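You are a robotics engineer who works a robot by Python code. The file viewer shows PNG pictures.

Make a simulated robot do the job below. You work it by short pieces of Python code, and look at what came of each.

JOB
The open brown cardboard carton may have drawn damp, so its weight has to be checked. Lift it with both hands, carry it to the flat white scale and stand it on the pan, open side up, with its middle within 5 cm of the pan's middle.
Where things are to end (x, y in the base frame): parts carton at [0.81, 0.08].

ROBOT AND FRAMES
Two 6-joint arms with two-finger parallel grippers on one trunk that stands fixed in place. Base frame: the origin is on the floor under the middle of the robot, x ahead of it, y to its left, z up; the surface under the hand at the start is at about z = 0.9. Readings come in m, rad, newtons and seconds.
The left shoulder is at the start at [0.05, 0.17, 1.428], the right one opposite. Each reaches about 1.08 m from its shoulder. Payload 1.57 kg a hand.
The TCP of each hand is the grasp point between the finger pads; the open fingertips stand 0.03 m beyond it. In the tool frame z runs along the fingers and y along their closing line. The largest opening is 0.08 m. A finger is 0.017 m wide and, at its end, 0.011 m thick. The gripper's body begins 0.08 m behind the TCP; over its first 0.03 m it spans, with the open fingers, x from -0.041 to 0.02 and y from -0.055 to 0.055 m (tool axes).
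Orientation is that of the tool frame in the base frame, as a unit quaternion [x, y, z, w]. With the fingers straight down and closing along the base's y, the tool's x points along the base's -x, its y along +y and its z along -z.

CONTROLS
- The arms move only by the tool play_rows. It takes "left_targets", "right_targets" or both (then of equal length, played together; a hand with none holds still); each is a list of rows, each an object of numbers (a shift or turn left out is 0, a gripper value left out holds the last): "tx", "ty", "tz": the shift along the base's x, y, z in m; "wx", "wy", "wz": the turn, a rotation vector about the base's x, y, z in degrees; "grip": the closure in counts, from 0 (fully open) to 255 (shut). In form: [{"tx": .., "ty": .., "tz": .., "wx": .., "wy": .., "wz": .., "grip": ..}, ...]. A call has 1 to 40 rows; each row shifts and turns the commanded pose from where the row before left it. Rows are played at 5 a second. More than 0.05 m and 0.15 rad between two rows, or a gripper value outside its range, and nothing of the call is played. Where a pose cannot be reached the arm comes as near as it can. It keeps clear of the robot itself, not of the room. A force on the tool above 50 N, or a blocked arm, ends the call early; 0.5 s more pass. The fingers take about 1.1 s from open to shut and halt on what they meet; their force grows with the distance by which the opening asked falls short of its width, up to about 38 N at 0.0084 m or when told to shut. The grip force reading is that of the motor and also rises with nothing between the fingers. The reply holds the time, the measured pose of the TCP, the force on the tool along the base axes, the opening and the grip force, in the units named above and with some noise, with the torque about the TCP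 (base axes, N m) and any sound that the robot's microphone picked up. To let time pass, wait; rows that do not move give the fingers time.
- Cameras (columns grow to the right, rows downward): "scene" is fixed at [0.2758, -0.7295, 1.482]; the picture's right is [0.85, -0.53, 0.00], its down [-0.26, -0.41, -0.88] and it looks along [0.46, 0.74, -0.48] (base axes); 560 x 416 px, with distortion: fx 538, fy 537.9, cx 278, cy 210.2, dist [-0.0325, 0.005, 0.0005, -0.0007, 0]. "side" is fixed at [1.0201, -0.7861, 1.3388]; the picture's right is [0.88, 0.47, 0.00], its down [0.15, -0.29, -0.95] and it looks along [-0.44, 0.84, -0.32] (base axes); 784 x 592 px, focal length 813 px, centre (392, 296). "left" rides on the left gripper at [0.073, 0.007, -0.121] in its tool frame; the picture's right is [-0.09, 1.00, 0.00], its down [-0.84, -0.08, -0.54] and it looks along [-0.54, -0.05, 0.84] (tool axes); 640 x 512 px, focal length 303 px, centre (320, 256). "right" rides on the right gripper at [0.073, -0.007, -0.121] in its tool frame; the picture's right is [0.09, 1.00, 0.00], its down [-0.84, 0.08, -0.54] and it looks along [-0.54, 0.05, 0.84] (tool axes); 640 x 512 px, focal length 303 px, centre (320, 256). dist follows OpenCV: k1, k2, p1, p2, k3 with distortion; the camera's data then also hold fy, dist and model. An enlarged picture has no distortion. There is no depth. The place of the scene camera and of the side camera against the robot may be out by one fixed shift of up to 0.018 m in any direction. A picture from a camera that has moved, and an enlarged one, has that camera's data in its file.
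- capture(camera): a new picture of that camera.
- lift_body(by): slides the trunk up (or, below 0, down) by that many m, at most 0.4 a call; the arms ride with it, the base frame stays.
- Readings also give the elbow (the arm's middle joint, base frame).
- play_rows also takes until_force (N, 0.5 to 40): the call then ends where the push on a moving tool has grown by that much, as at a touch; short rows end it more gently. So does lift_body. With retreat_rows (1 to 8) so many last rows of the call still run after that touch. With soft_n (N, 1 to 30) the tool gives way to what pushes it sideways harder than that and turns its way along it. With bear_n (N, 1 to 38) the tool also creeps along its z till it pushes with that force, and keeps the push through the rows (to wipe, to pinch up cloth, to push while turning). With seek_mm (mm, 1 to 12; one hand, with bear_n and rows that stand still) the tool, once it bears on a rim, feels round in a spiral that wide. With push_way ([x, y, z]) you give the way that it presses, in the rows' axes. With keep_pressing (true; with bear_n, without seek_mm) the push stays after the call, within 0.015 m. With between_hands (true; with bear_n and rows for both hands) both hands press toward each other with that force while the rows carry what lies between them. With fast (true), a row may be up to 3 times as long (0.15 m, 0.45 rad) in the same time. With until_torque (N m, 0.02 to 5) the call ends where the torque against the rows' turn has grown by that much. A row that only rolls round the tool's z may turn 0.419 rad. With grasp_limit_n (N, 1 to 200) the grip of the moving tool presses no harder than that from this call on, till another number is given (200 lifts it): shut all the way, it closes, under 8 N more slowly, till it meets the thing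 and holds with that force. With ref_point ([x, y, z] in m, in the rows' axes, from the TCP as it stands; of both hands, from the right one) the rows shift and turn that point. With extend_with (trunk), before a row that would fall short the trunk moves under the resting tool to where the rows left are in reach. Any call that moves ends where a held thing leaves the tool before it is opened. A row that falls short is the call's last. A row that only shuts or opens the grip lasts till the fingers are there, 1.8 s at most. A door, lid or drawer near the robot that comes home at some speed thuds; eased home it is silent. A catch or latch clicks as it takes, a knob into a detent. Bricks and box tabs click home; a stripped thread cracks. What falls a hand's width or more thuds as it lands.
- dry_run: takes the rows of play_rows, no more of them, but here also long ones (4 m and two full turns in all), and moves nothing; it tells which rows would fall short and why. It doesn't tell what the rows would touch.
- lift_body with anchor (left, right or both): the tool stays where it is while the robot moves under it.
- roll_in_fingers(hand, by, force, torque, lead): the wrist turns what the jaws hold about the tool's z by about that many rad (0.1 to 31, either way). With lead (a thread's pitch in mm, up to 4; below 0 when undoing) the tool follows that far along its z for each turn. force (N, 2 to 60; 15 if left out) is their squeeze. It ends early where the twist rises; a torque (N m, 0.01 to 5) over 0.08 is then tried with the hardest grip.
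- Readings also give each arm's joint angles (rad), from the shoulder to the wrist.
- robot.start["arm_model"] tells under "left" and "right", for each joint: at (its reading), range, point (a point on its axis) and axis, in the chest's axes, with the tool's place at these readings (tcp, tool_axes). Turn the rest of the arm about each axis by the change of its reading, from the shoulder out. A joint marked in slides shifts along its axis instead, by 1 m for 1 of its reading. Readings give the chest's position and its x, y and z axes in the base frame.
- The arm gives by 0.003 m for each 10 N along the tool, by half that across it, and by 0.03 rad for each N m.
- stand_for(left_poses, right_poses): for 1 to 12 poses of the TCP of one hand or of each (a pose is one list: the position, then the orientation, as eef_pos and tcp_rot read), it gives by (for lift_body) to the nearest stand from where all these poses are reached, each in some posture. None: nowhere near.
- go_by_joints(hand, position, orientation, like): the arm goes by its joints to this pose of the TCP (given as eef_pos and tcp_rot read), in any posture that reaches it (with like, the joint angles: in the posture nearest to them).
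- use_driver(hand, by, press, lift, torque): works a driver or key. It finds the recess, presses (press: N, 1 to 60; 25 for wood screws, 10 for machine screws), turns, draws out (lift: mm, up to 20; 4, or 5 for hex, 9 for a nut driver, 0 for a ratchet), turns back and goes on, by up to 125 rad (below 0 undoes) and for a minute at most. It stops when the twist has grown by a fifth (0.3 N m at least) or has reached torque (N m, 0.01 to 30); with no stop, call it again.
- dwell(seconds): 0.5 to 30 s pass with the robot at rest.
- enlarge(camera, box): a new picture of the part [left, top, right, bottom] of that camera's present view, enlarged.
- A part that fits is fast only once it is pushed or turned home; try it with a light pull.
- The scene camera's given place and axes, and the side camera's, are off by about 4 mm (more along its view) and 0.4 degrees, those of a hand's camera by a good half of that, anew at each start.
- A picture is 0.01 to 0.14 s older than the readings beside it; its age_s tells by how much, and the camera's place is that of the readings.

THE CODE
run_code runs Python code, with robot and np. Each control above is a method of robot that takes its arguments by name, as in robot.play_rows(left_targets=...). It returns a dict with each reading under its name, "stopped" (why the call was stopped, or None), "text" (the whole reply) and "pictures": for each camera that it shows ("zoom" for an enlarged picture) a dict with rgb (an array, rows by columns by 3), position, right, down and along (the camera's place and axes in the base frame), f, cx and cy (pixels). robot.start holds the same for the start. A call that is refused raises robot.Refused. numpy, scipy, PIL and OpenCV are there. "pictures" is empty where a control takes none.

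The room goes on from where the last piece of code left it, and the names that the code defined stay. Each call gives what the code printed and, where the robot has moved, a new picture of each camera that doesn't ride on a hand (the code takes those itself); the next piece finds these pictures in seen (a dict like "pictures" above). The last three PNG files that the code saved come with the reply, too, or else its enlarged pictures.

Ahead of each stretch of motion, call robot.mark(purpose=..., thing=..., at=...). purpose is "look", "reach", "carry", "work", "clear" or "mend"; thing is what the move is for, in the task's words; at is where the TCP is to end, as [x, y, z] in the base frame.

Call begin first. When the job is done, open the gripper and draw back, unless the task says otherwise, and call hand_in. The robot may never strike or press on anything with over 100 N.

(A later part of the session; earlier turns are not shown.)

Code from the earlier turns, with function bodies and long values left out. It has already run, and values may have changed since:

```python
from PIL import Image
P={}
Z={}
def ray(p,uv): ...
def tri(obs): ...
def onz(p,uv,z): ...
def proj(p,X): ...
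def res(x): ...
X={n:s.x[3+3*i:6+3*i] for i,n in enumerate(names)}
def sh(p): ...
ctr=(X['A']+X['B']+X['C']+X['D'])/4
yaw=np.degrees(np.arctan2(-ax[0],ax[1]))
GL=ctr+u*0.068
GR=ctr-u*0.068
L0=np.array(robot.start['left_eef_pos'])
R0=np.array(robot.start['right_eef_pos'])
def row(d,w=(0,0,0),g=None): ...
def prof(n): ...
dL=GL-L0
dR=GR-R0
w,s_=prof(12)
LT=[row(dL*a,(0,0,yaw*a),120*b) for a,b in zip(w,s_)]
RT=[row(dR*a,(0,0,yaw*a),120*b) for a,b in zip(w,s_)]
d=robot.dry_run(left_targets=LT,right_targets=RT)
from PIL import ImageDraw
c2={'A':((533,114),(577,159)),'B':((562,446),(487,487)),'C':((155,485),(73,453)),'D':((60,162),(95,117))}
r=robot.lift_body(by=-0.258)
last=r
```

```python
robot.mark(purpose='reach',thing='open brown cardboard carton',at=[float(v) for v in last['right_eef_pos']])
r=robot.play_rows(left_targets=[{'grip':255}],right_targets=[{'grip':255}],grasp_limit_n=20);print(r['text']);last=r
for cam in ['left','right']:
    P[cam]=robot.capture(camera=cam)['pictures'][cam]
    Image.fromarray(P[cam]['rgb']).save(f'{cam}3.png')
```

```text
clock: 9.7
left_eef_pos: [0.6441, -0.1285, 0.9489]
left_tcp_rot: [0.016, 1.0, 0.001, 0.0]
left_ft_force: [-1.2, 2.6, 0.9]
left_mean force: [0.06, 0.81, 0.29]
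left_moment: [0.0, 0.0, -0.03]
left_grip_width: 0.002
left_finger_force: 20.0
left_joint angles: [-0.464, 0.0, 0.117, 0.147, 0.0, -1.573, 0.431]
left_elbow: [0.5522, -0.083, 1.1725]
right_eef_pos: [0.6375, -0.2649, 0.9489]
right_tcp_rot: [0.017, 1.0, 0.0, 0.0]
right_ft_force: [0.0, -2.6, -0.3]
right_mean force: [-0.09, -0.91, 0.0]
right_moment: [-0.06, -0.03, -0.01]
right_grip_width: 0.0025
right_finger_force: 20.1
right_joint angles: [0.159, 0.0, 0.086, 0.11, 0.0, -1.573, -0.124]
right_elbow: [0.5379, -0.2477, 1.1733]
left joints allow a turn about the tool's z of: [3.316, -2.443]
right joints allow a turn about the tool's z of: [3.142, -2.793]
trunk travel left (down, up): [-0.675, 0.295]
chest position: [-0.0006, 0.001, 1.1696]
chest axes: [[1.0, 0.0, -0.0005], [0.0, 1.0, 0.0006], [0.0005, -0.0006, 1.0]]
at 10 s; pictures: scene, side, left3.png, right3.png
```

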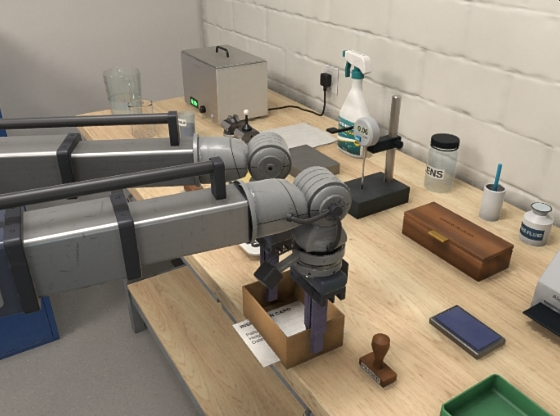

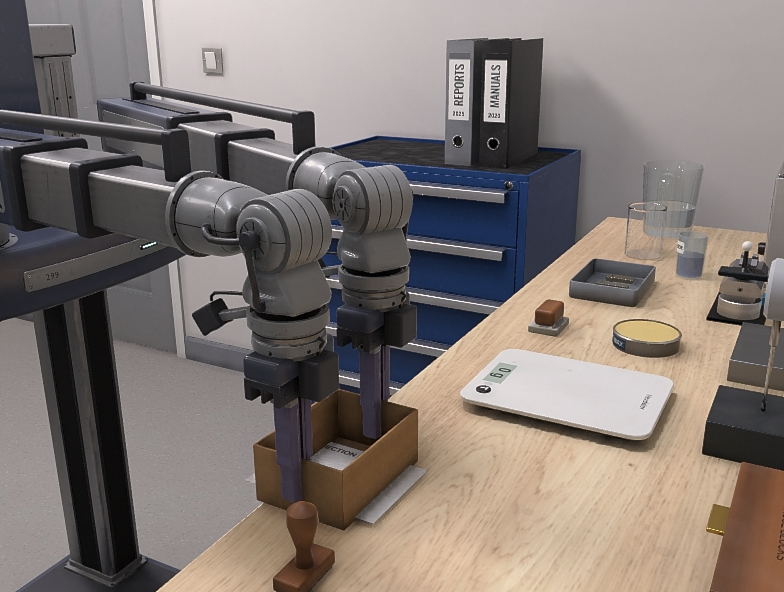

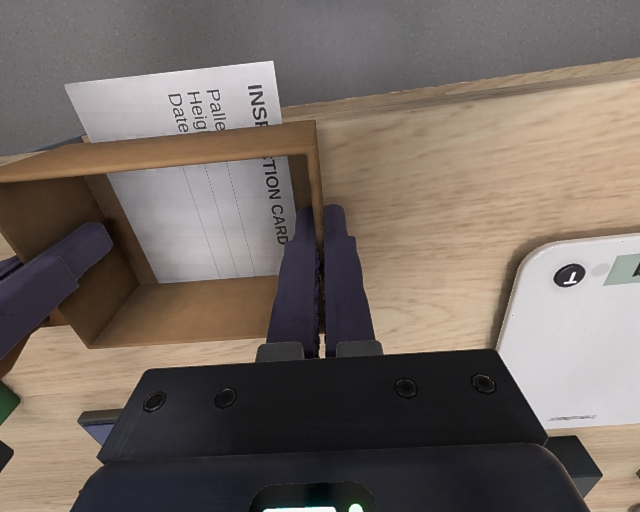

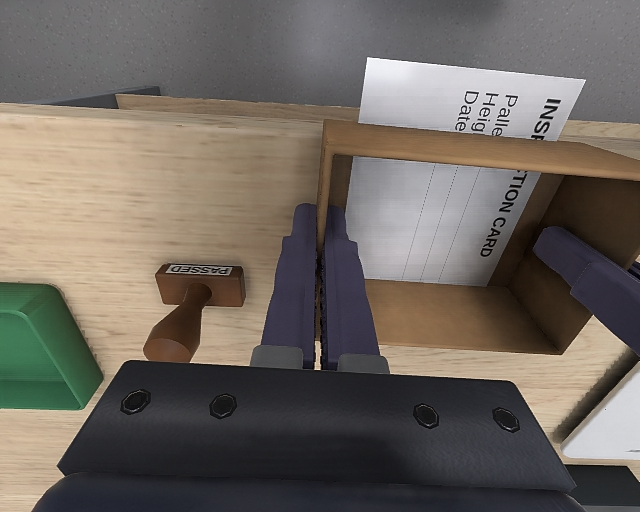

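```python
robot.mark(purpose='carry',thing='open brown cardboard carton',at=[0.6375,-0.265,1.019])
r=robot.lift_body(by=0.07);print(r['text']);last=r
for cam in ['left','right']:
    P[cam]=robot.capture(camera=cam)['pictures'][cam]
    Image.fromarray(P[cam]['rgb']).save(f'{cam}4.png')
```

```text
clock: 10.9
left_eef_pos: [0.6445, -0.1279, 1.0202]
left_tcp_rot: [0.016, 1.0, 0.001, 0.0]
left_ft_force: [0.7, 0.1, -0.7]
left_moment: [0.02, 0.04, -0.03]
left_grip_width: 0.0052
left_finger_force: 0.0
left_joint angles: [-0.466, 0.0, 0.119, 0.147, -0.002, -1.573, 0.433]
left_elbow: [0.5533, -0.0824, 1.2417]
right_eef_pos: [0.6374, -0.2638, 1.0212]
right_tcp_rot: [0.017, 1.0, 0.001, -0.001]
right_ft_force: [-0.3, 0.9, 0.4]
right_moment: [0.02, -0.02, 0.01]
right_grip_width: 0.0054
right_finger_force: 0.1
right_joint angles: [0.159, 0.0, 0.086, 0.11, 0.002, -1.573, -0.124]
right_elbow: [0.5373, -0.2491, 1.243]
trunk travel left (down, up): [-0.745, 0.225]
chest position: [0.0006, -0.002, 1.2396]
chest axes: [[1.0, 0.0, -0.0003], [0.0, 1.0, 0.0004], [0.0003, -0.0004, 1.0]]
at 11 s; pictures: scene, side, left4.png, right4.png
```

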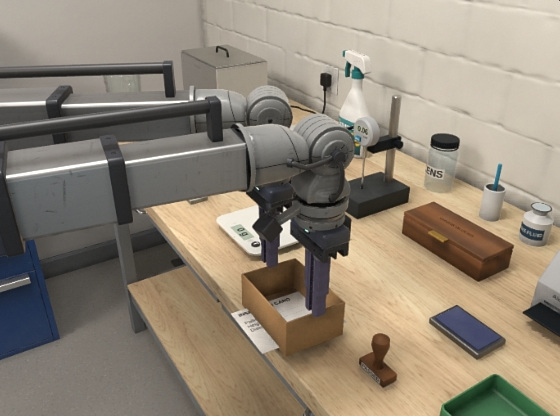

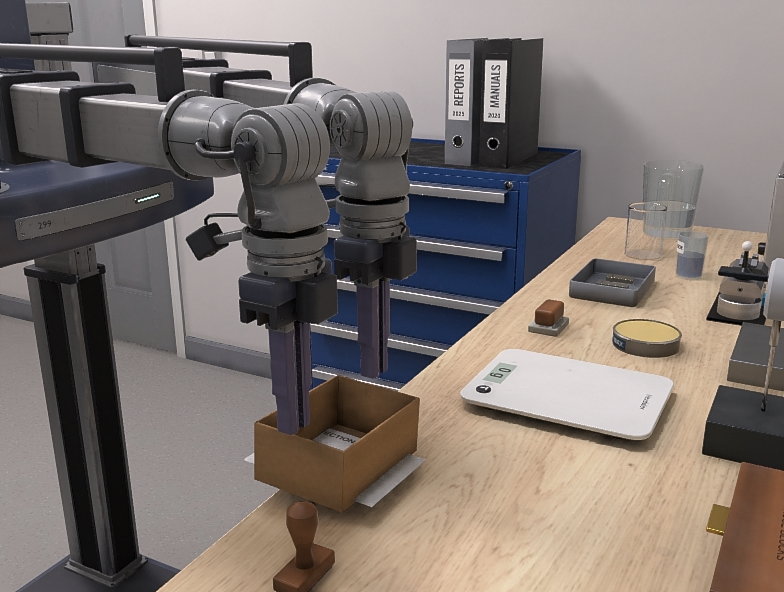

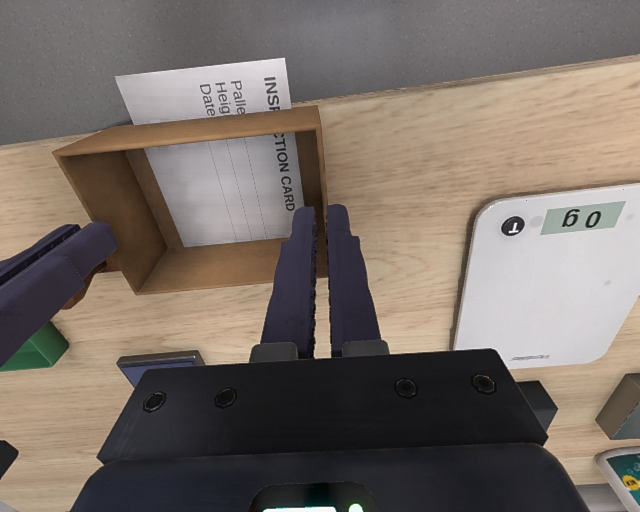

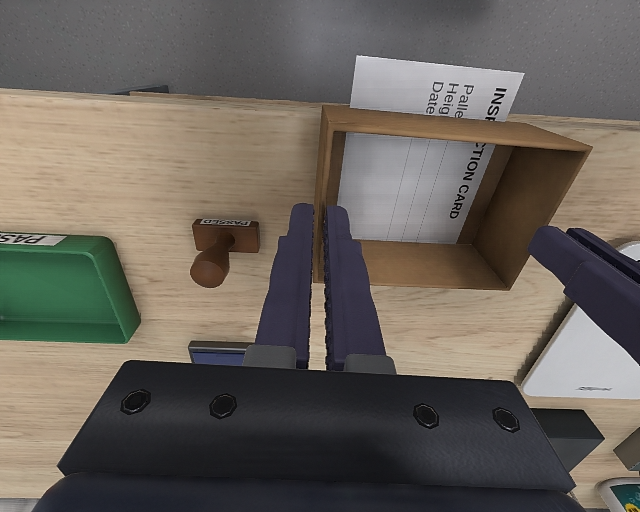

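```python
print(last['stopped'])
for nm,cam,b in [('zs5','scene',[220,240,360,380]),('zd5','side',[225,345,445,545])]:
    r=robot.enlarge(camera=cam,box=b)
    Z[nm]=r['pictures']['zoom'];print(r['text'])
    Image.fromarray(Z[nm]['rgb']).save(nm+'.png')
r=robot.capture(camera='right');print(r['text']);Z['r5']=r['pictures']['right']
Image.fromarray(Z['r5']['rgb']).save('r5.png')
```

```text
None
2.94 times; it has an f, cx and cy of its own
2.96 times; it has an f, cx and cy of its own
taken
at 11 s; pictures: zs5.png, zd5.png, r5.png
```

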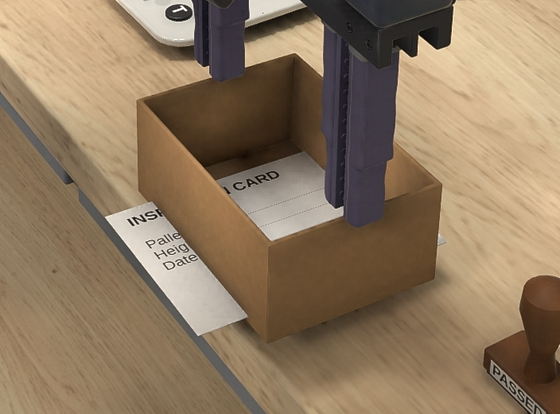

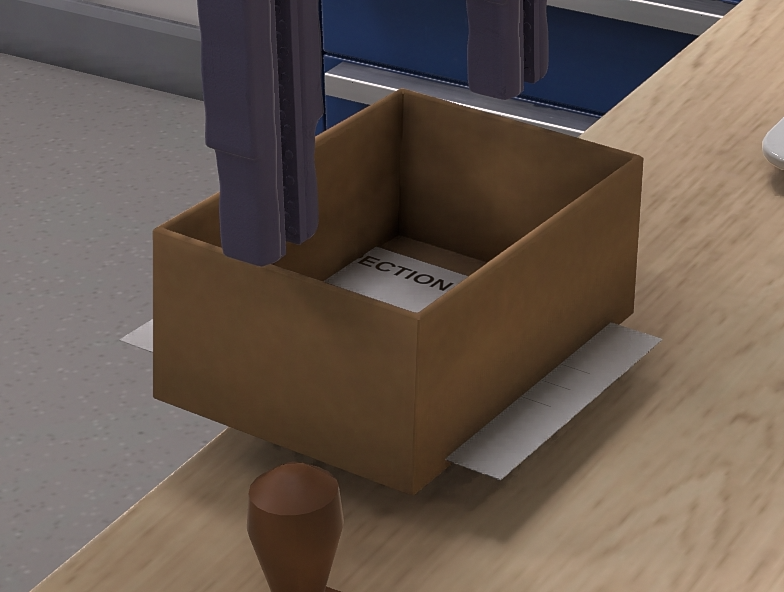

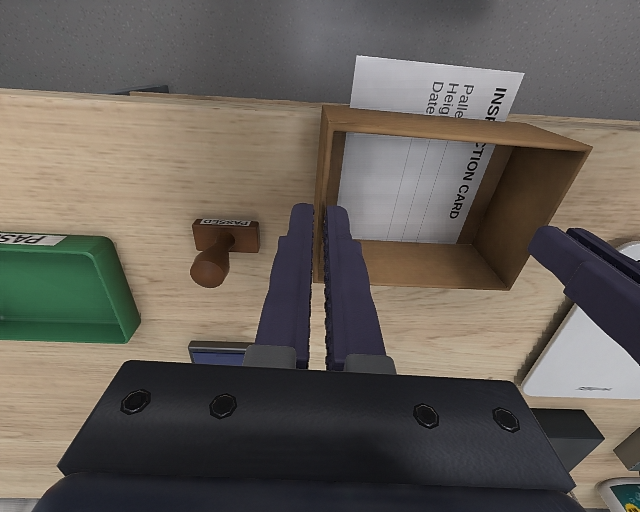

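```python
robot.mark(purpose='mend',thing='open brown cardboard carton',at=[0.6375,-0.265,1.02])
r=robot.dwell(seconds=0.5);print(r['text']);last=r
for cam in ['left','right']:
    P[cam]=robot.capture(camera=cam)['pictures'][cam]
    Image.fromarray(P[cam]['rgb']).save(f'{cam}6.png')
```

```text
clock: 11.4
left_eef_pos: [0.6445, -0.1279, 1.0197]
left_tcp_rot: [0.016, 1.0, 0.001, 0.0]
left_ft_force: [0.1, -0.2, 0.5]
left_mean force: [0.18, -0.13, -0.08]
left_moment: [0.04, 0.0, 0.02]
left_grip_width: 0.0002
left_finger_force: 0.0
left_joint angles: [-0.466, 0.0, 0.119, 0.147, -0.002, -1.573, 0.433]
left_elbow: [0.5535, -0.085, 1.2417]
right_eef_pos: [0.6371, -0.2645, 1.0182]
right_tcp_rot: [0.017, 1.0, 0.001, -0.001]
right_ft_force: [-0.8, 0.2, -0.1]
right_mean force: [0.06, -0.16, -0.29]
right_moment: [0.01, -0.01, 0.0]
right_grip_width: 0.0004
right_finger_force: 0.0
right_joint angles: [0.159, 0.0, 0.084, 0.11, 0.002, -1.573, -0.124]
right_elbow: [0.5371, -0.2469, 1.2446]
trunk travel left (down, up): [-0.745, 0.225]
chest position: [0.001, -0.0, 1.2402]
chest axes: [[1.0, 0.0, -0.0005], [0.0, 1.0, 0.0005], [0.0005, -0.0005, 1.0]]
at 11 s; pictures: scene, side, left6.png, right6.png
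```

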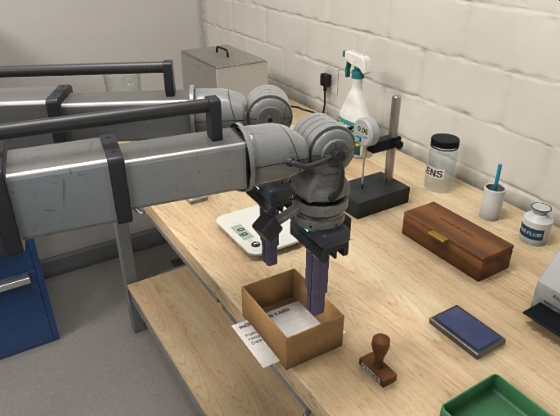

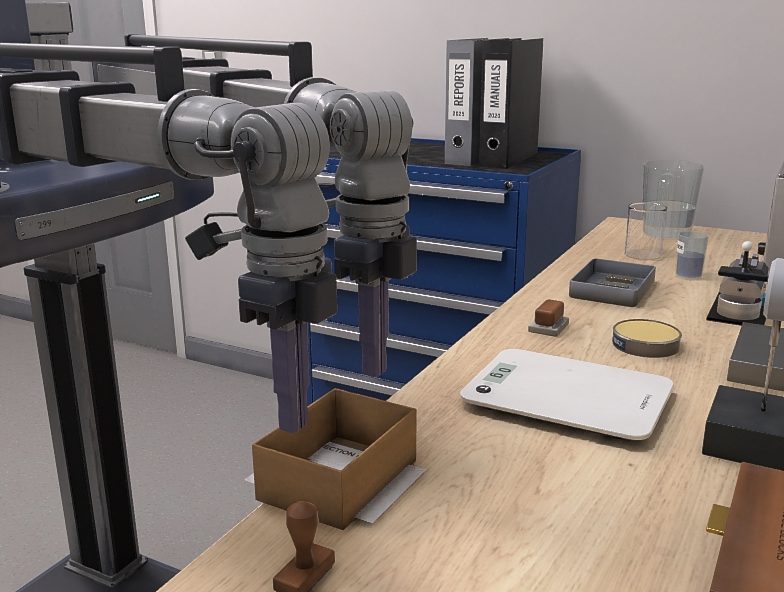

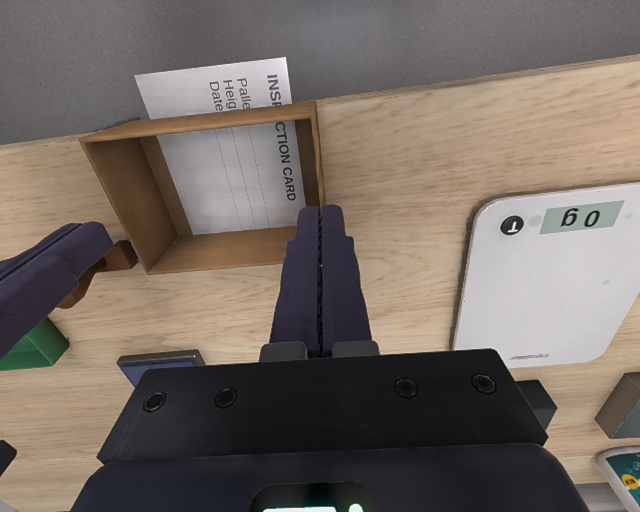

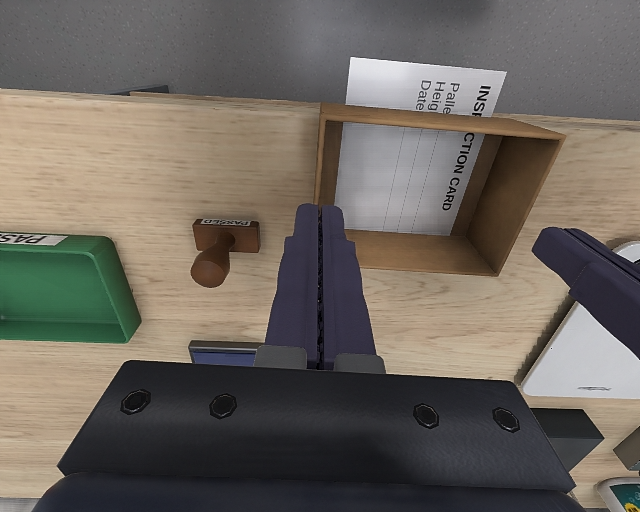

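```python
for nm,cam,b in [('zs7','scene',[220,255,360,380]),('l7','left',[60,60,360,300]),('r7','right',[285,60,585,300])]:
    Z[nm]=robot.enlarge(camera=cam,box=b)['pictures']['zoom']
    pp=sh(Z[nm]) if cam=='scene' else Z[nm]
    im=Image.fromarray(Z[nm]['rgb']);dr=ImageDraw.Draw(im)
    for k in 'ABCD':
        a=proj(pp,X[k]);dr.ellipse([a[0]-2,a[1]-2,a[0]+2,a[1]+2],fill='red')
    for h in ('left','right'):
        p=np.array(last[h+'_eef_pos']);p[2]=ctr[2]
        a=proj(pp,p);dr.ellipse([a[0]-2,a[1]-2,a[0]+2,a[1]+2],fill='cyan')
    im.save(nm+'.png')
```

```text
at 11 s; pictures: zs7.png, l7.png, r7.png
```

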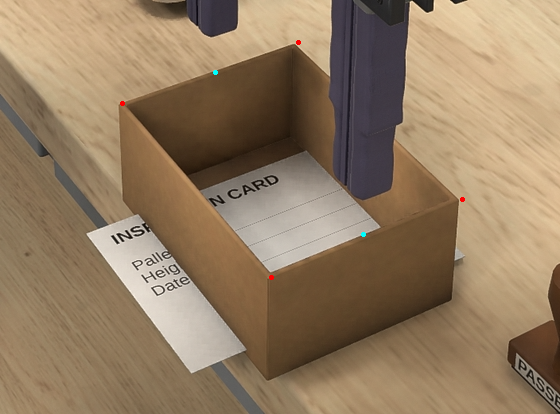

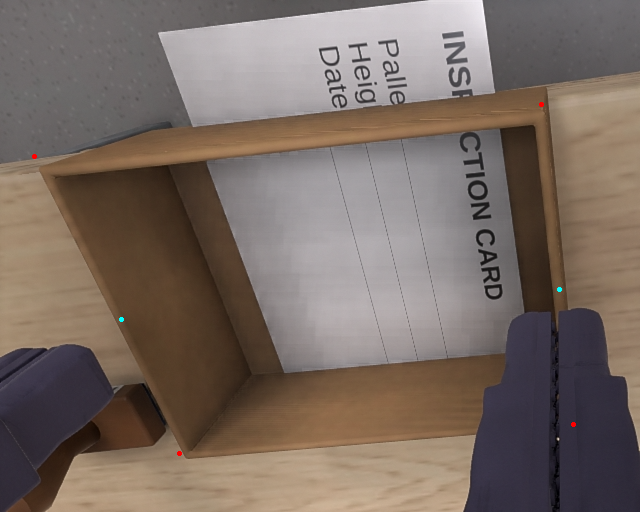

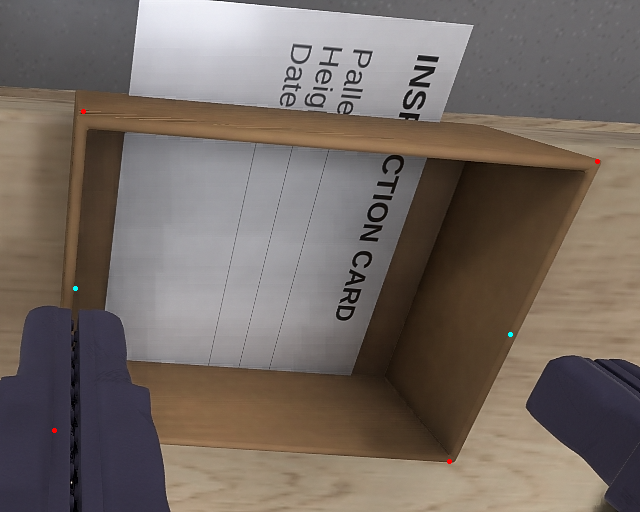

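```python
def brief(r):
    print('t',r['clock'],'stopped',r['stopped'])
    for h in ('left','right'):
        print(' ',h,r[h+'_eef_pos'],'F',r[h+'_ft_force'],r.get(h+'_mean force'),'w',r[h+'_grip_width'],'f',r[h+'_finger_force'])
    for l in r['text'].splitlines():
        if not l.startswith(('left','right','chest','trunk','clock')):print('  !',l)
robot.mark(purpose='mend',thing='open brown cardboard carton',at=[0.6375,-0.265,0.946])
r=robot.play_rows(left_targets=[{'grip':160}],right_targets=[{'grip':160}],grasp_limit_n=200);brief(r)
assert min(r['left_grip_width'],r['right_grip_width'])>0.025
r=robot.lift_body(by=-0.073);brief(r)
assert r['stopped'] is None
r=robot.play_rows(left_targets=[{'grip':255}],right_targets=[{'grip':255}]);brief(r);last=r
zgrip=(r['left_eef_pos'][2]+r['right_eef_pos'][2])/2
for cam in ['left','right']:
    P[cam]=robot.capture(camera=cam)['pictures'][cam]
    Image.fromarray(P[cam]['rgb']).save(f'{cam}8.png')
```

```text
t 13.1 stopped None
  left [0.6424, -0.1279, 1.0188] F [0.8, -0.1, -0.2] [-0.35, 0.23, 0.11] w 0.0303 f 0.0
  right [0.6385, -0.2648, 1.0192] F [0.2, 0.3, -0.1] [0.18, 0.04, -0.01] w 0.0305 f 0.0
t 14.5 stopped None
  left [0.6442, -0.1294, 0.9457] F [-0.1, -0.4, 0.3] None w 0.0303 f 0.0
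  right [0.6381, -0.2645, 0.9457] F [0.2, -0.5, -0.3] None w 0.0305 f 0.1
t 15.5 stopped None
  left [0.6441, -0.1289, 0.9456] F [-0.5, 2.9, 1.5] [0.2, 0.43, 0.49] w 0.0021 f 38.3
  right [0.6372, -0.2652, 0.9464] F [0.6, -2.5, 0.4] [-0.42, -0.57, 0.01] w 0.0021 f 37.6
at 16 s; pictures: scene, side, left8.png, right8.png
```

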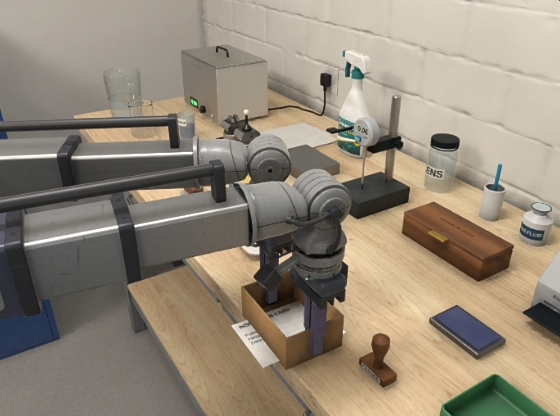

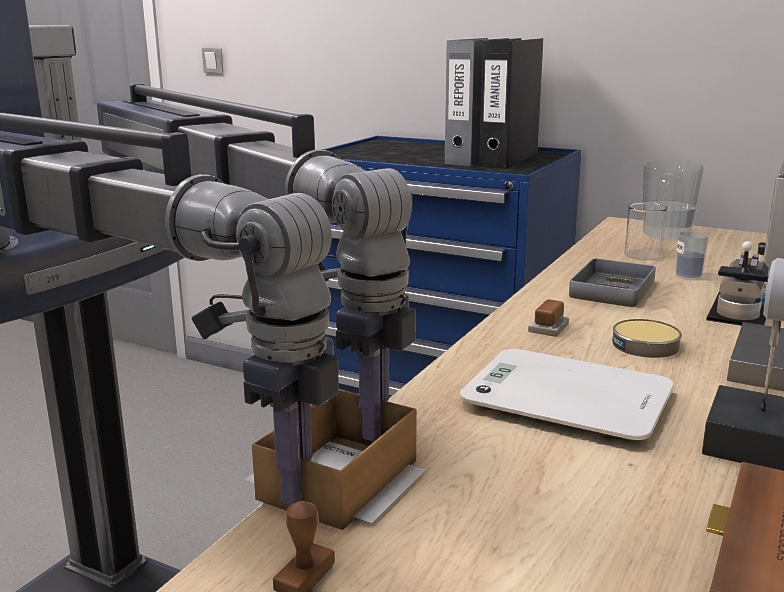

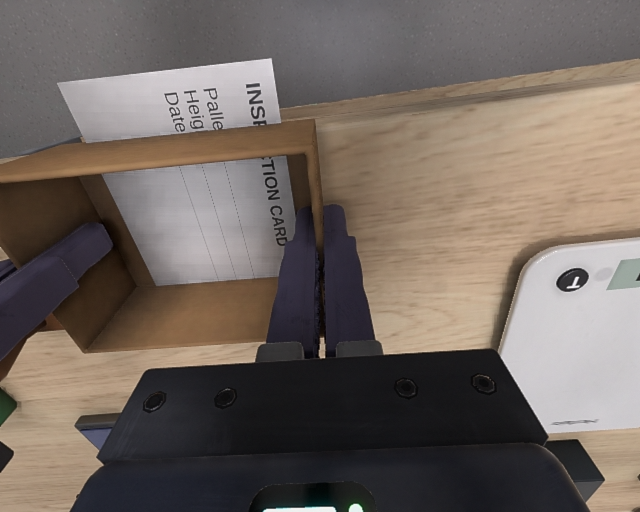

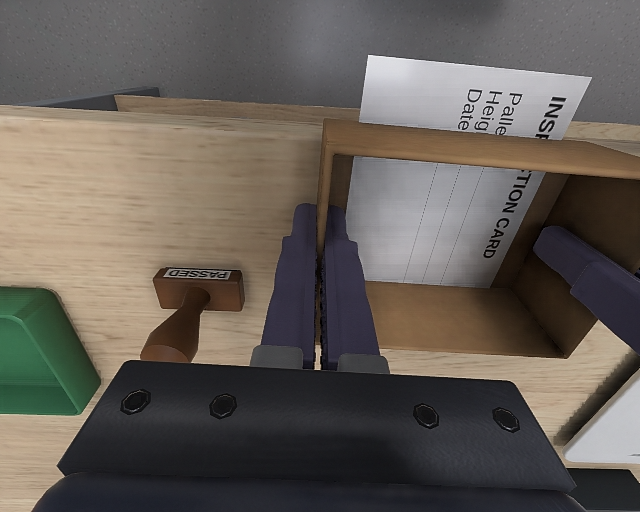

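```python
robot.mark(purpose='carry',thing='open brown cardboard carton',at=[0.6375,-0.265,1.011])
r=robot.lift_body(by=0.065);brief(r);last=r
for cam in ['left','right']:
    P[cam]=robot.capture(camera=cam)['pictures'][cam]
    Image.fromarray(P[cam]['rgb']).save(f'{cam}9.png')
```

```text
t 16.9 stopped None
  left [0.6427, -0.1274, 1.0112] F [1.3, 3.1, 0.8] None w 0.0021 f 38.1
  right [0.6363, -0.2657, 1.0102] F [-1.1, -4.4, -1.4] None w 0.0021 f 38.2
at 17 s; pictures: scene, side, left9.png, right9.png
```

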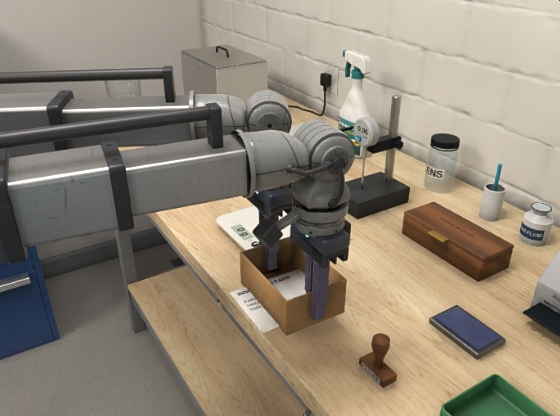

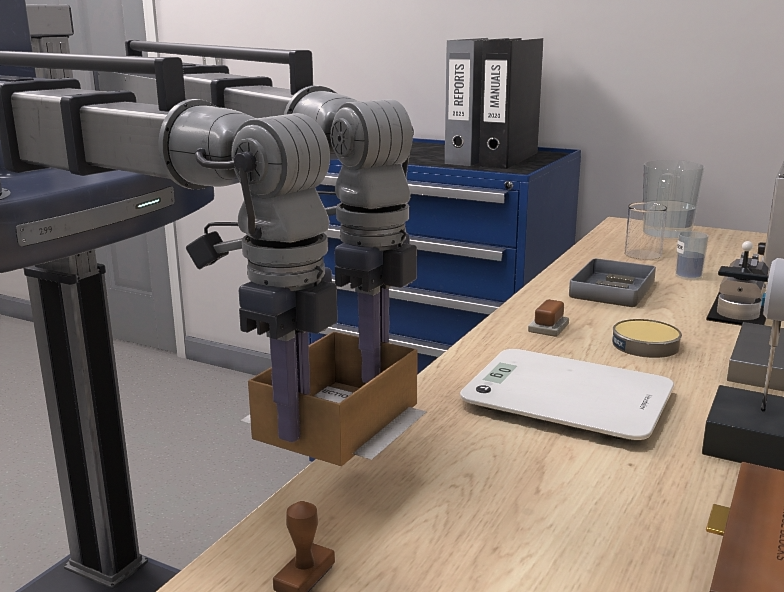

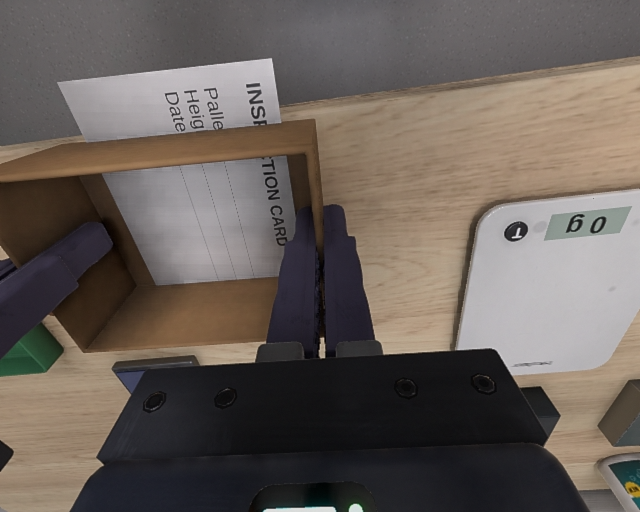

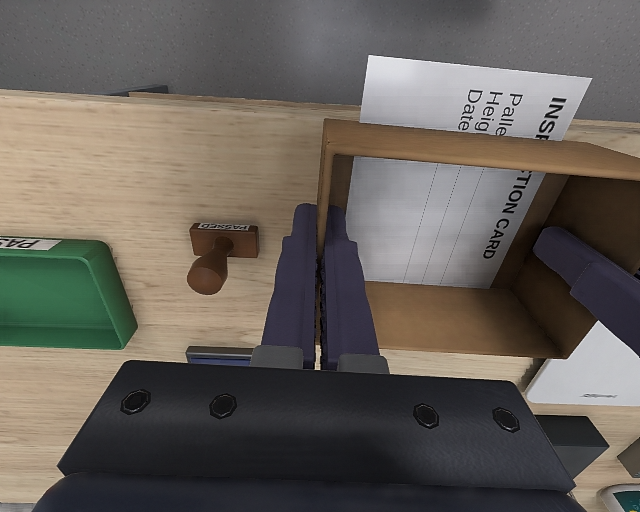

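```python
mid=(np.array(last['left_eef_pos'])+np.array(last['right_eef_pos']))/2
dv=np.array([0.81-mid[0],0.081-mid[1],0]);print(dv)
w,_=prof(18)
T=[row(dv*a) for a in w]
d=robot.dry_run(left_targets=T,right_targets=T);print(d['text'])
if 'every row' in d['text']:
    robot.mark(purpose='carry',thing='open brown cardboard carton',at=[float(v) for v in np.array(last['right_eef_pos'])+dv])
    r=robot.play_rows(left_targets=T,right_targets=T);brief(r);last=r
    for cam in ['left','right']:
        P[cam]=robot.capture(camera=cam)['pictures'][cam]
        Image.fromarray(P[cam]['rgb']).save(f'{cam}10.png')
```

```text
[0.1705 0.2776 0.    ]
every row is in reach
t 20.7 stopped None
  left [0.8139, 0.1517, 1.0112] F [0.4, 4.5, 0.2] None w 0.0021 f 37.9
  right [0.8076, 0.014, 1.0114] F [-0.7, -4.6, -1.7] None w 0.0021 f 37.8
at 21 s; pictures: scene, side, left10.png, right10.png
```

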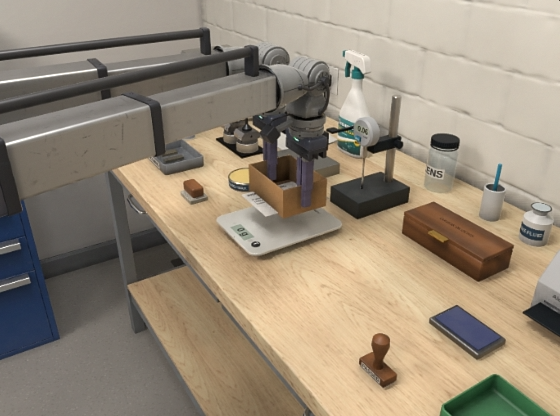

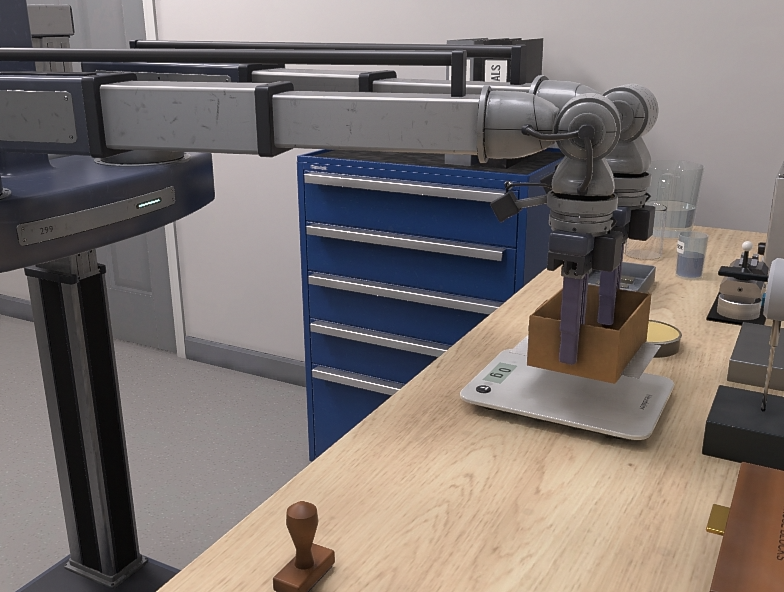

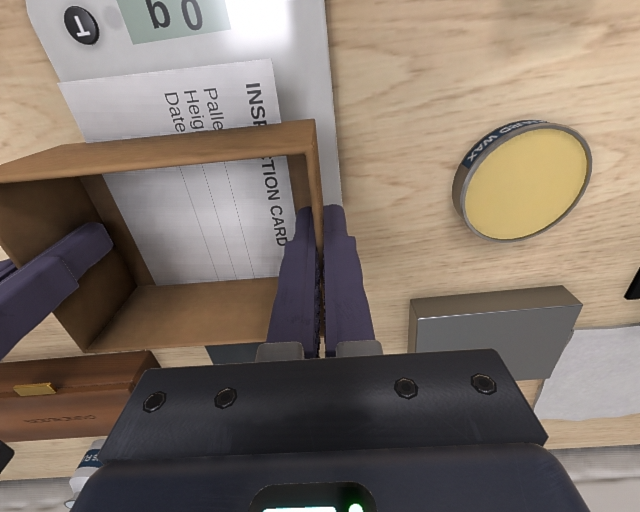

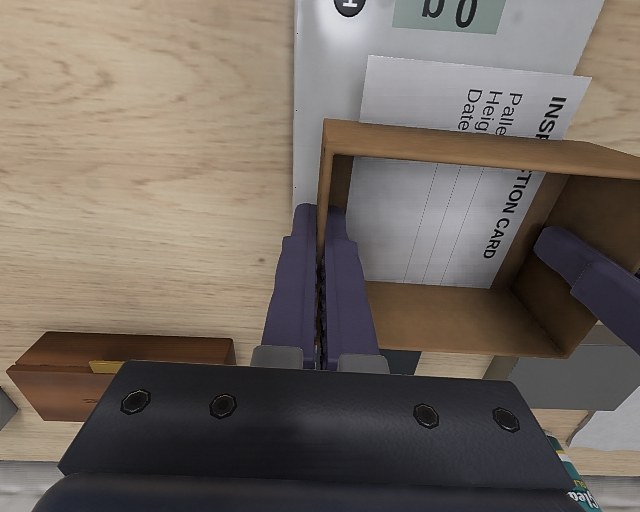

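```python
robot.mark(purpose='carry',thing='open brown cardboard carton',at=[0.8076,0.014,0.966])
r=robot.lift_body(by=-0.049,until_force=4);brief(r);last=r
Z['a']=robot.enlarge(camera='side',box=[445,270,705,460])['pictures']['zoom']
Image.fromarray(Z['a']['rgb']).save('a.png')
for cam in ['left','right']:
    P[cam]=robot.capture(camera=cam)['pictures'][cam]
    Image.fromarray(P[cam]['rgb']).save(f'{cam}11.png')
```

```text
t 24.4 stopped the force on the tool changed by as much as was asked; the commanded pose is now the measured one
  left [0.8137, 0.1519, 0.9639] F [0.3, 1.4, -0.3] None w 0.0021 f 37.8
  right [0.8084, 0.0148, 0.9634] F [0.4, -2.5, -0.5] None w 0.0021 f 38.5
  ! stopped: the force on the tool changed by as much as was asked; the commanded pose is now the measured one
at 24 s; pictures: scene, side, a.png, left11.png, right11.png
```

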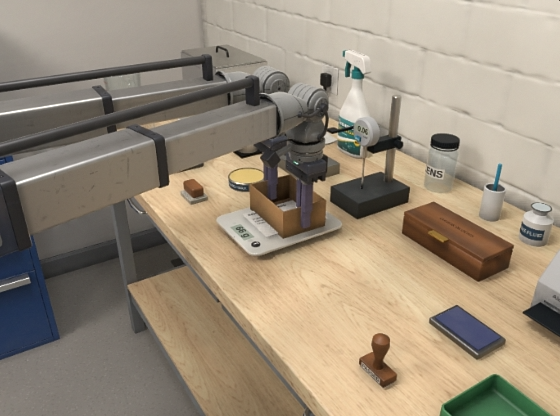

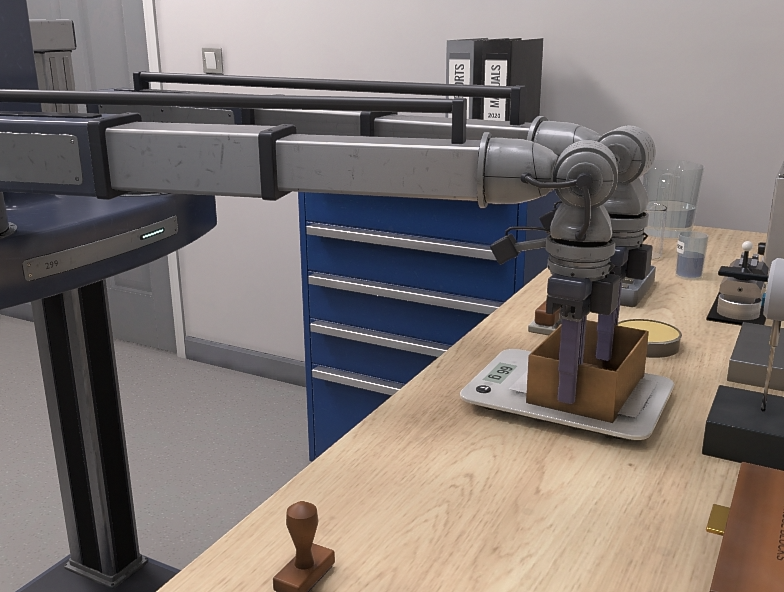

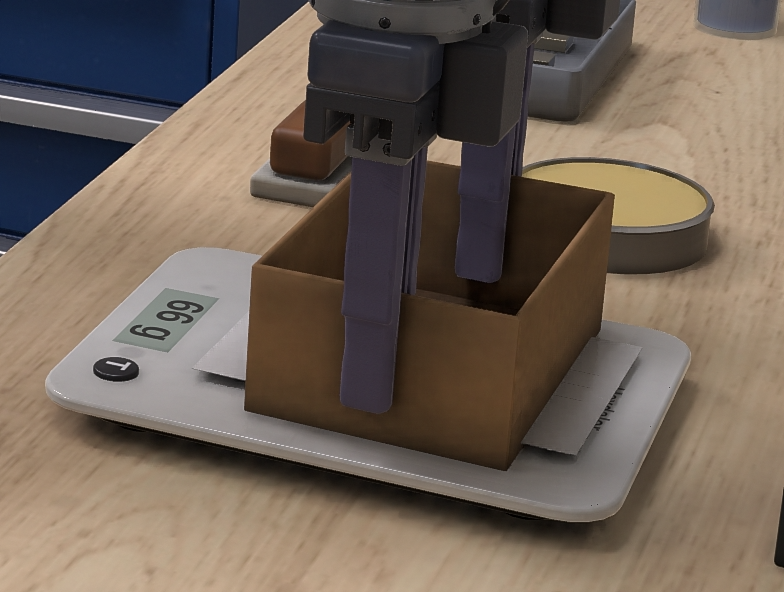

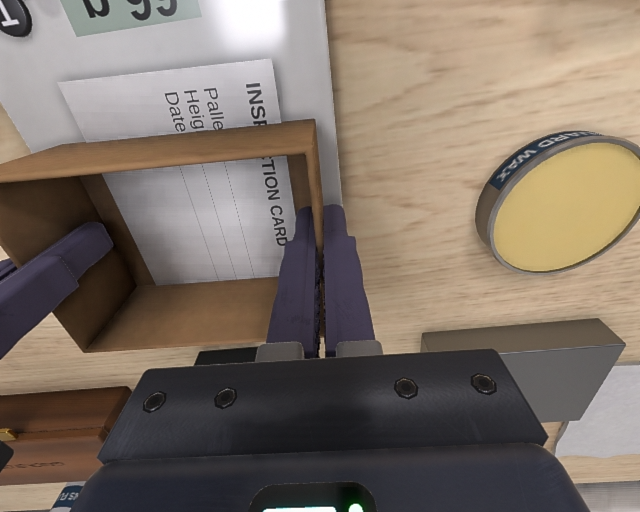

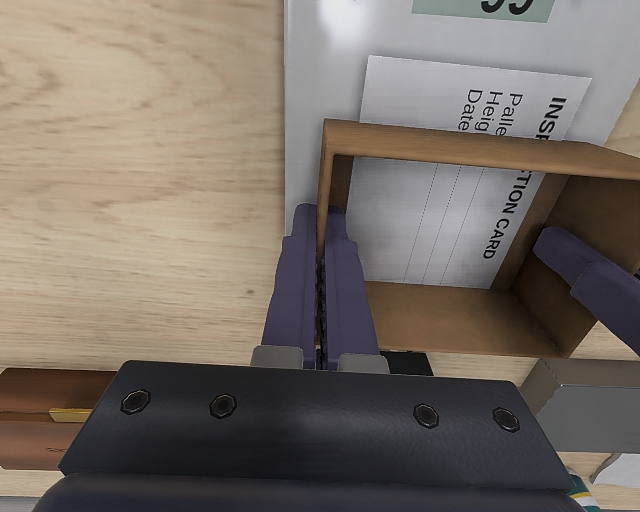

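```python
robot.mark(purpose='clear',thing='open brown cardboard carton',at=[0.8084,0.0148,1.123])
r=robot.play_rows(left_targets=[{'grip':0}],right_targets=[{'grip':0}]);brief(r)
assert min(r['left_grip_width'],r['right_grip_width'])>0.04
r=robot.lift_body(by=0.16);brief(r);last=r
Z['fa']=robot.enlarge(camera='side',box=[445,270,705,460])['pictures']['zoom']
Z['fb']=robot.enlarge(camera='scene',box=[205,155,360,270])['pictures']['zoom']
Z['fl']=robot.capture(camera='left')['pictures']['left']
for n in ('fa','fb','fl'):Image.fromarray(Z[n]['rgb']).save(n+'.png')
```

```text
t 26.7 stopped None
  left [0.8138, 0.1509, 0.964] F [0.0, 0.6, -0.3] [-0.1, 0.04, 0.42] w 0.0798 f 0.1
  right [0.8072, 0.0134, 0.965] F [0.5, -0.5, 0.3] [-0.07, -0.08, -0.19] w 0.0799 f 0.1
t 29.1 stopped None
  left [0.8147, 0.1505, 1.1222] F [0.2, -0.1, -1.4] None w 0.0798 f 0.1
  right [0.807, 0.0134, 1.1238] F [-0.7, 0.1, -0.5] None w 0.0799 f 0.1
at 29 s; pictures: scene, side, fa.png, fb.png, fl.png
```

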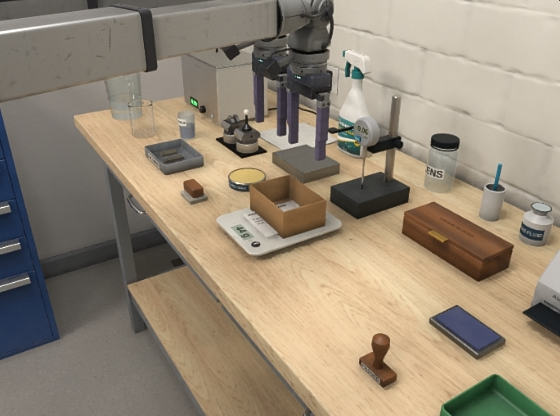

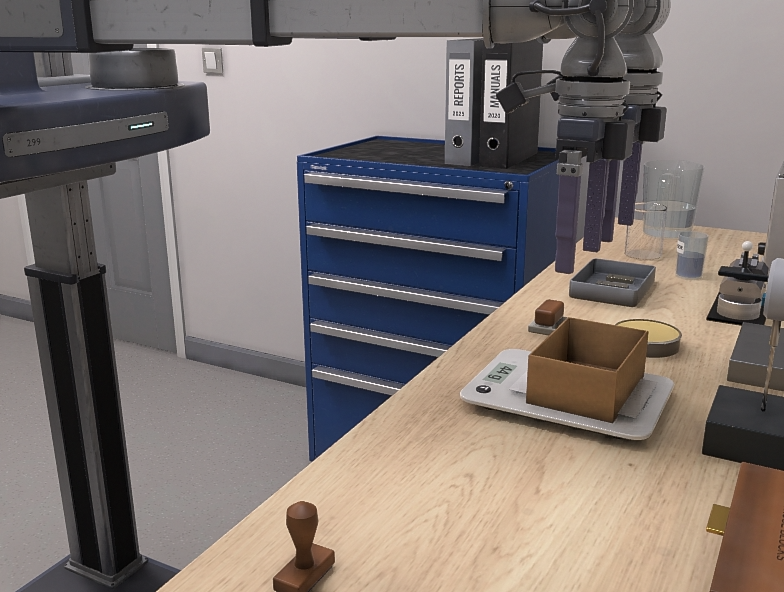

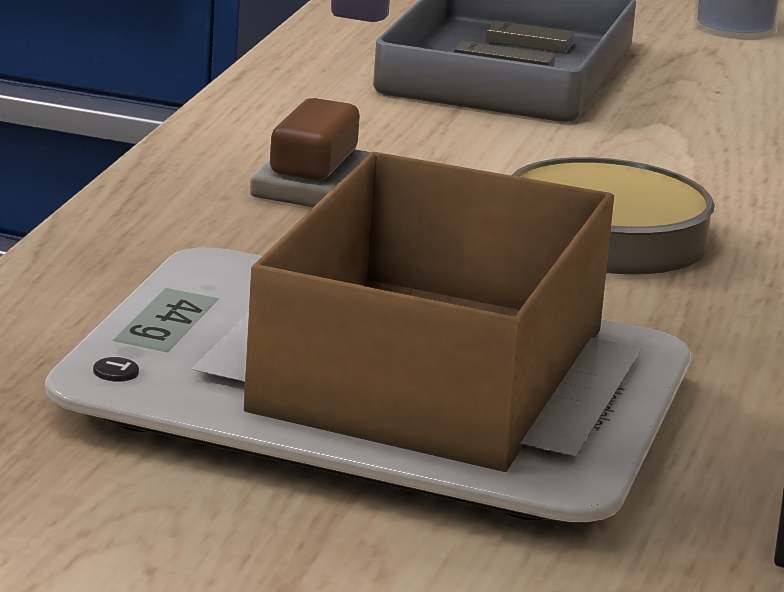

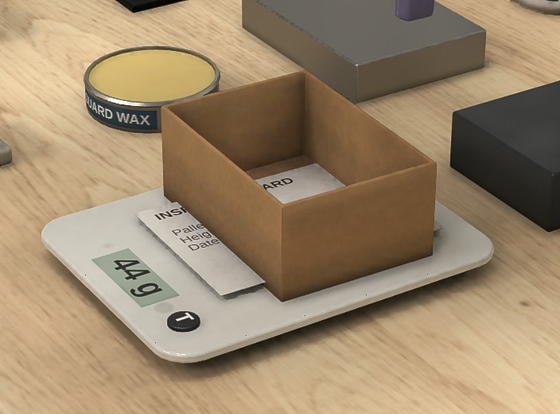

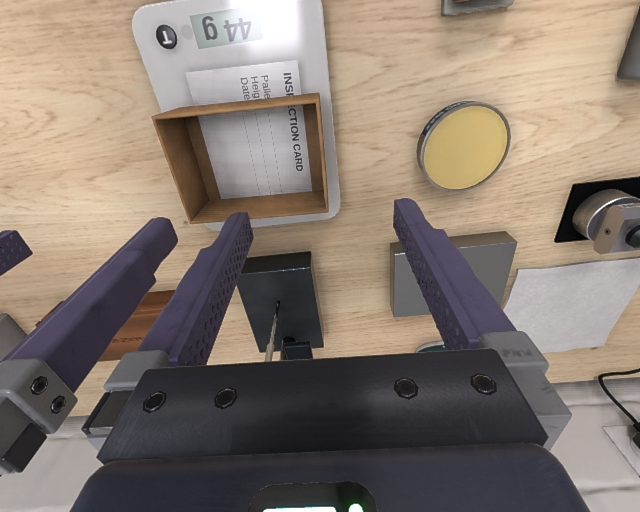

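```python
F=[tri([(sh(Z['fa']),a),(sh(Z['fb']),b)])[0] for a,b in [((372,152),(161,106)),((614,194),(306,70)),((517,317),(437,163)),((251,265),(283,206))]]
print(np.array(F),np.mean(F,0))
```

```text
[[0.7645 0.1538 0.9753]
 [0.8638 0.1503 0.9756]
 [0.8586 0.01   0.9764]
 [0.76   0.0139 0.9757]] [0.8117 0.082  0.9758]
at 29 s; pictures: none, as the robot has not moved
```

Request:
hand_in()

```text
Handed in.
```

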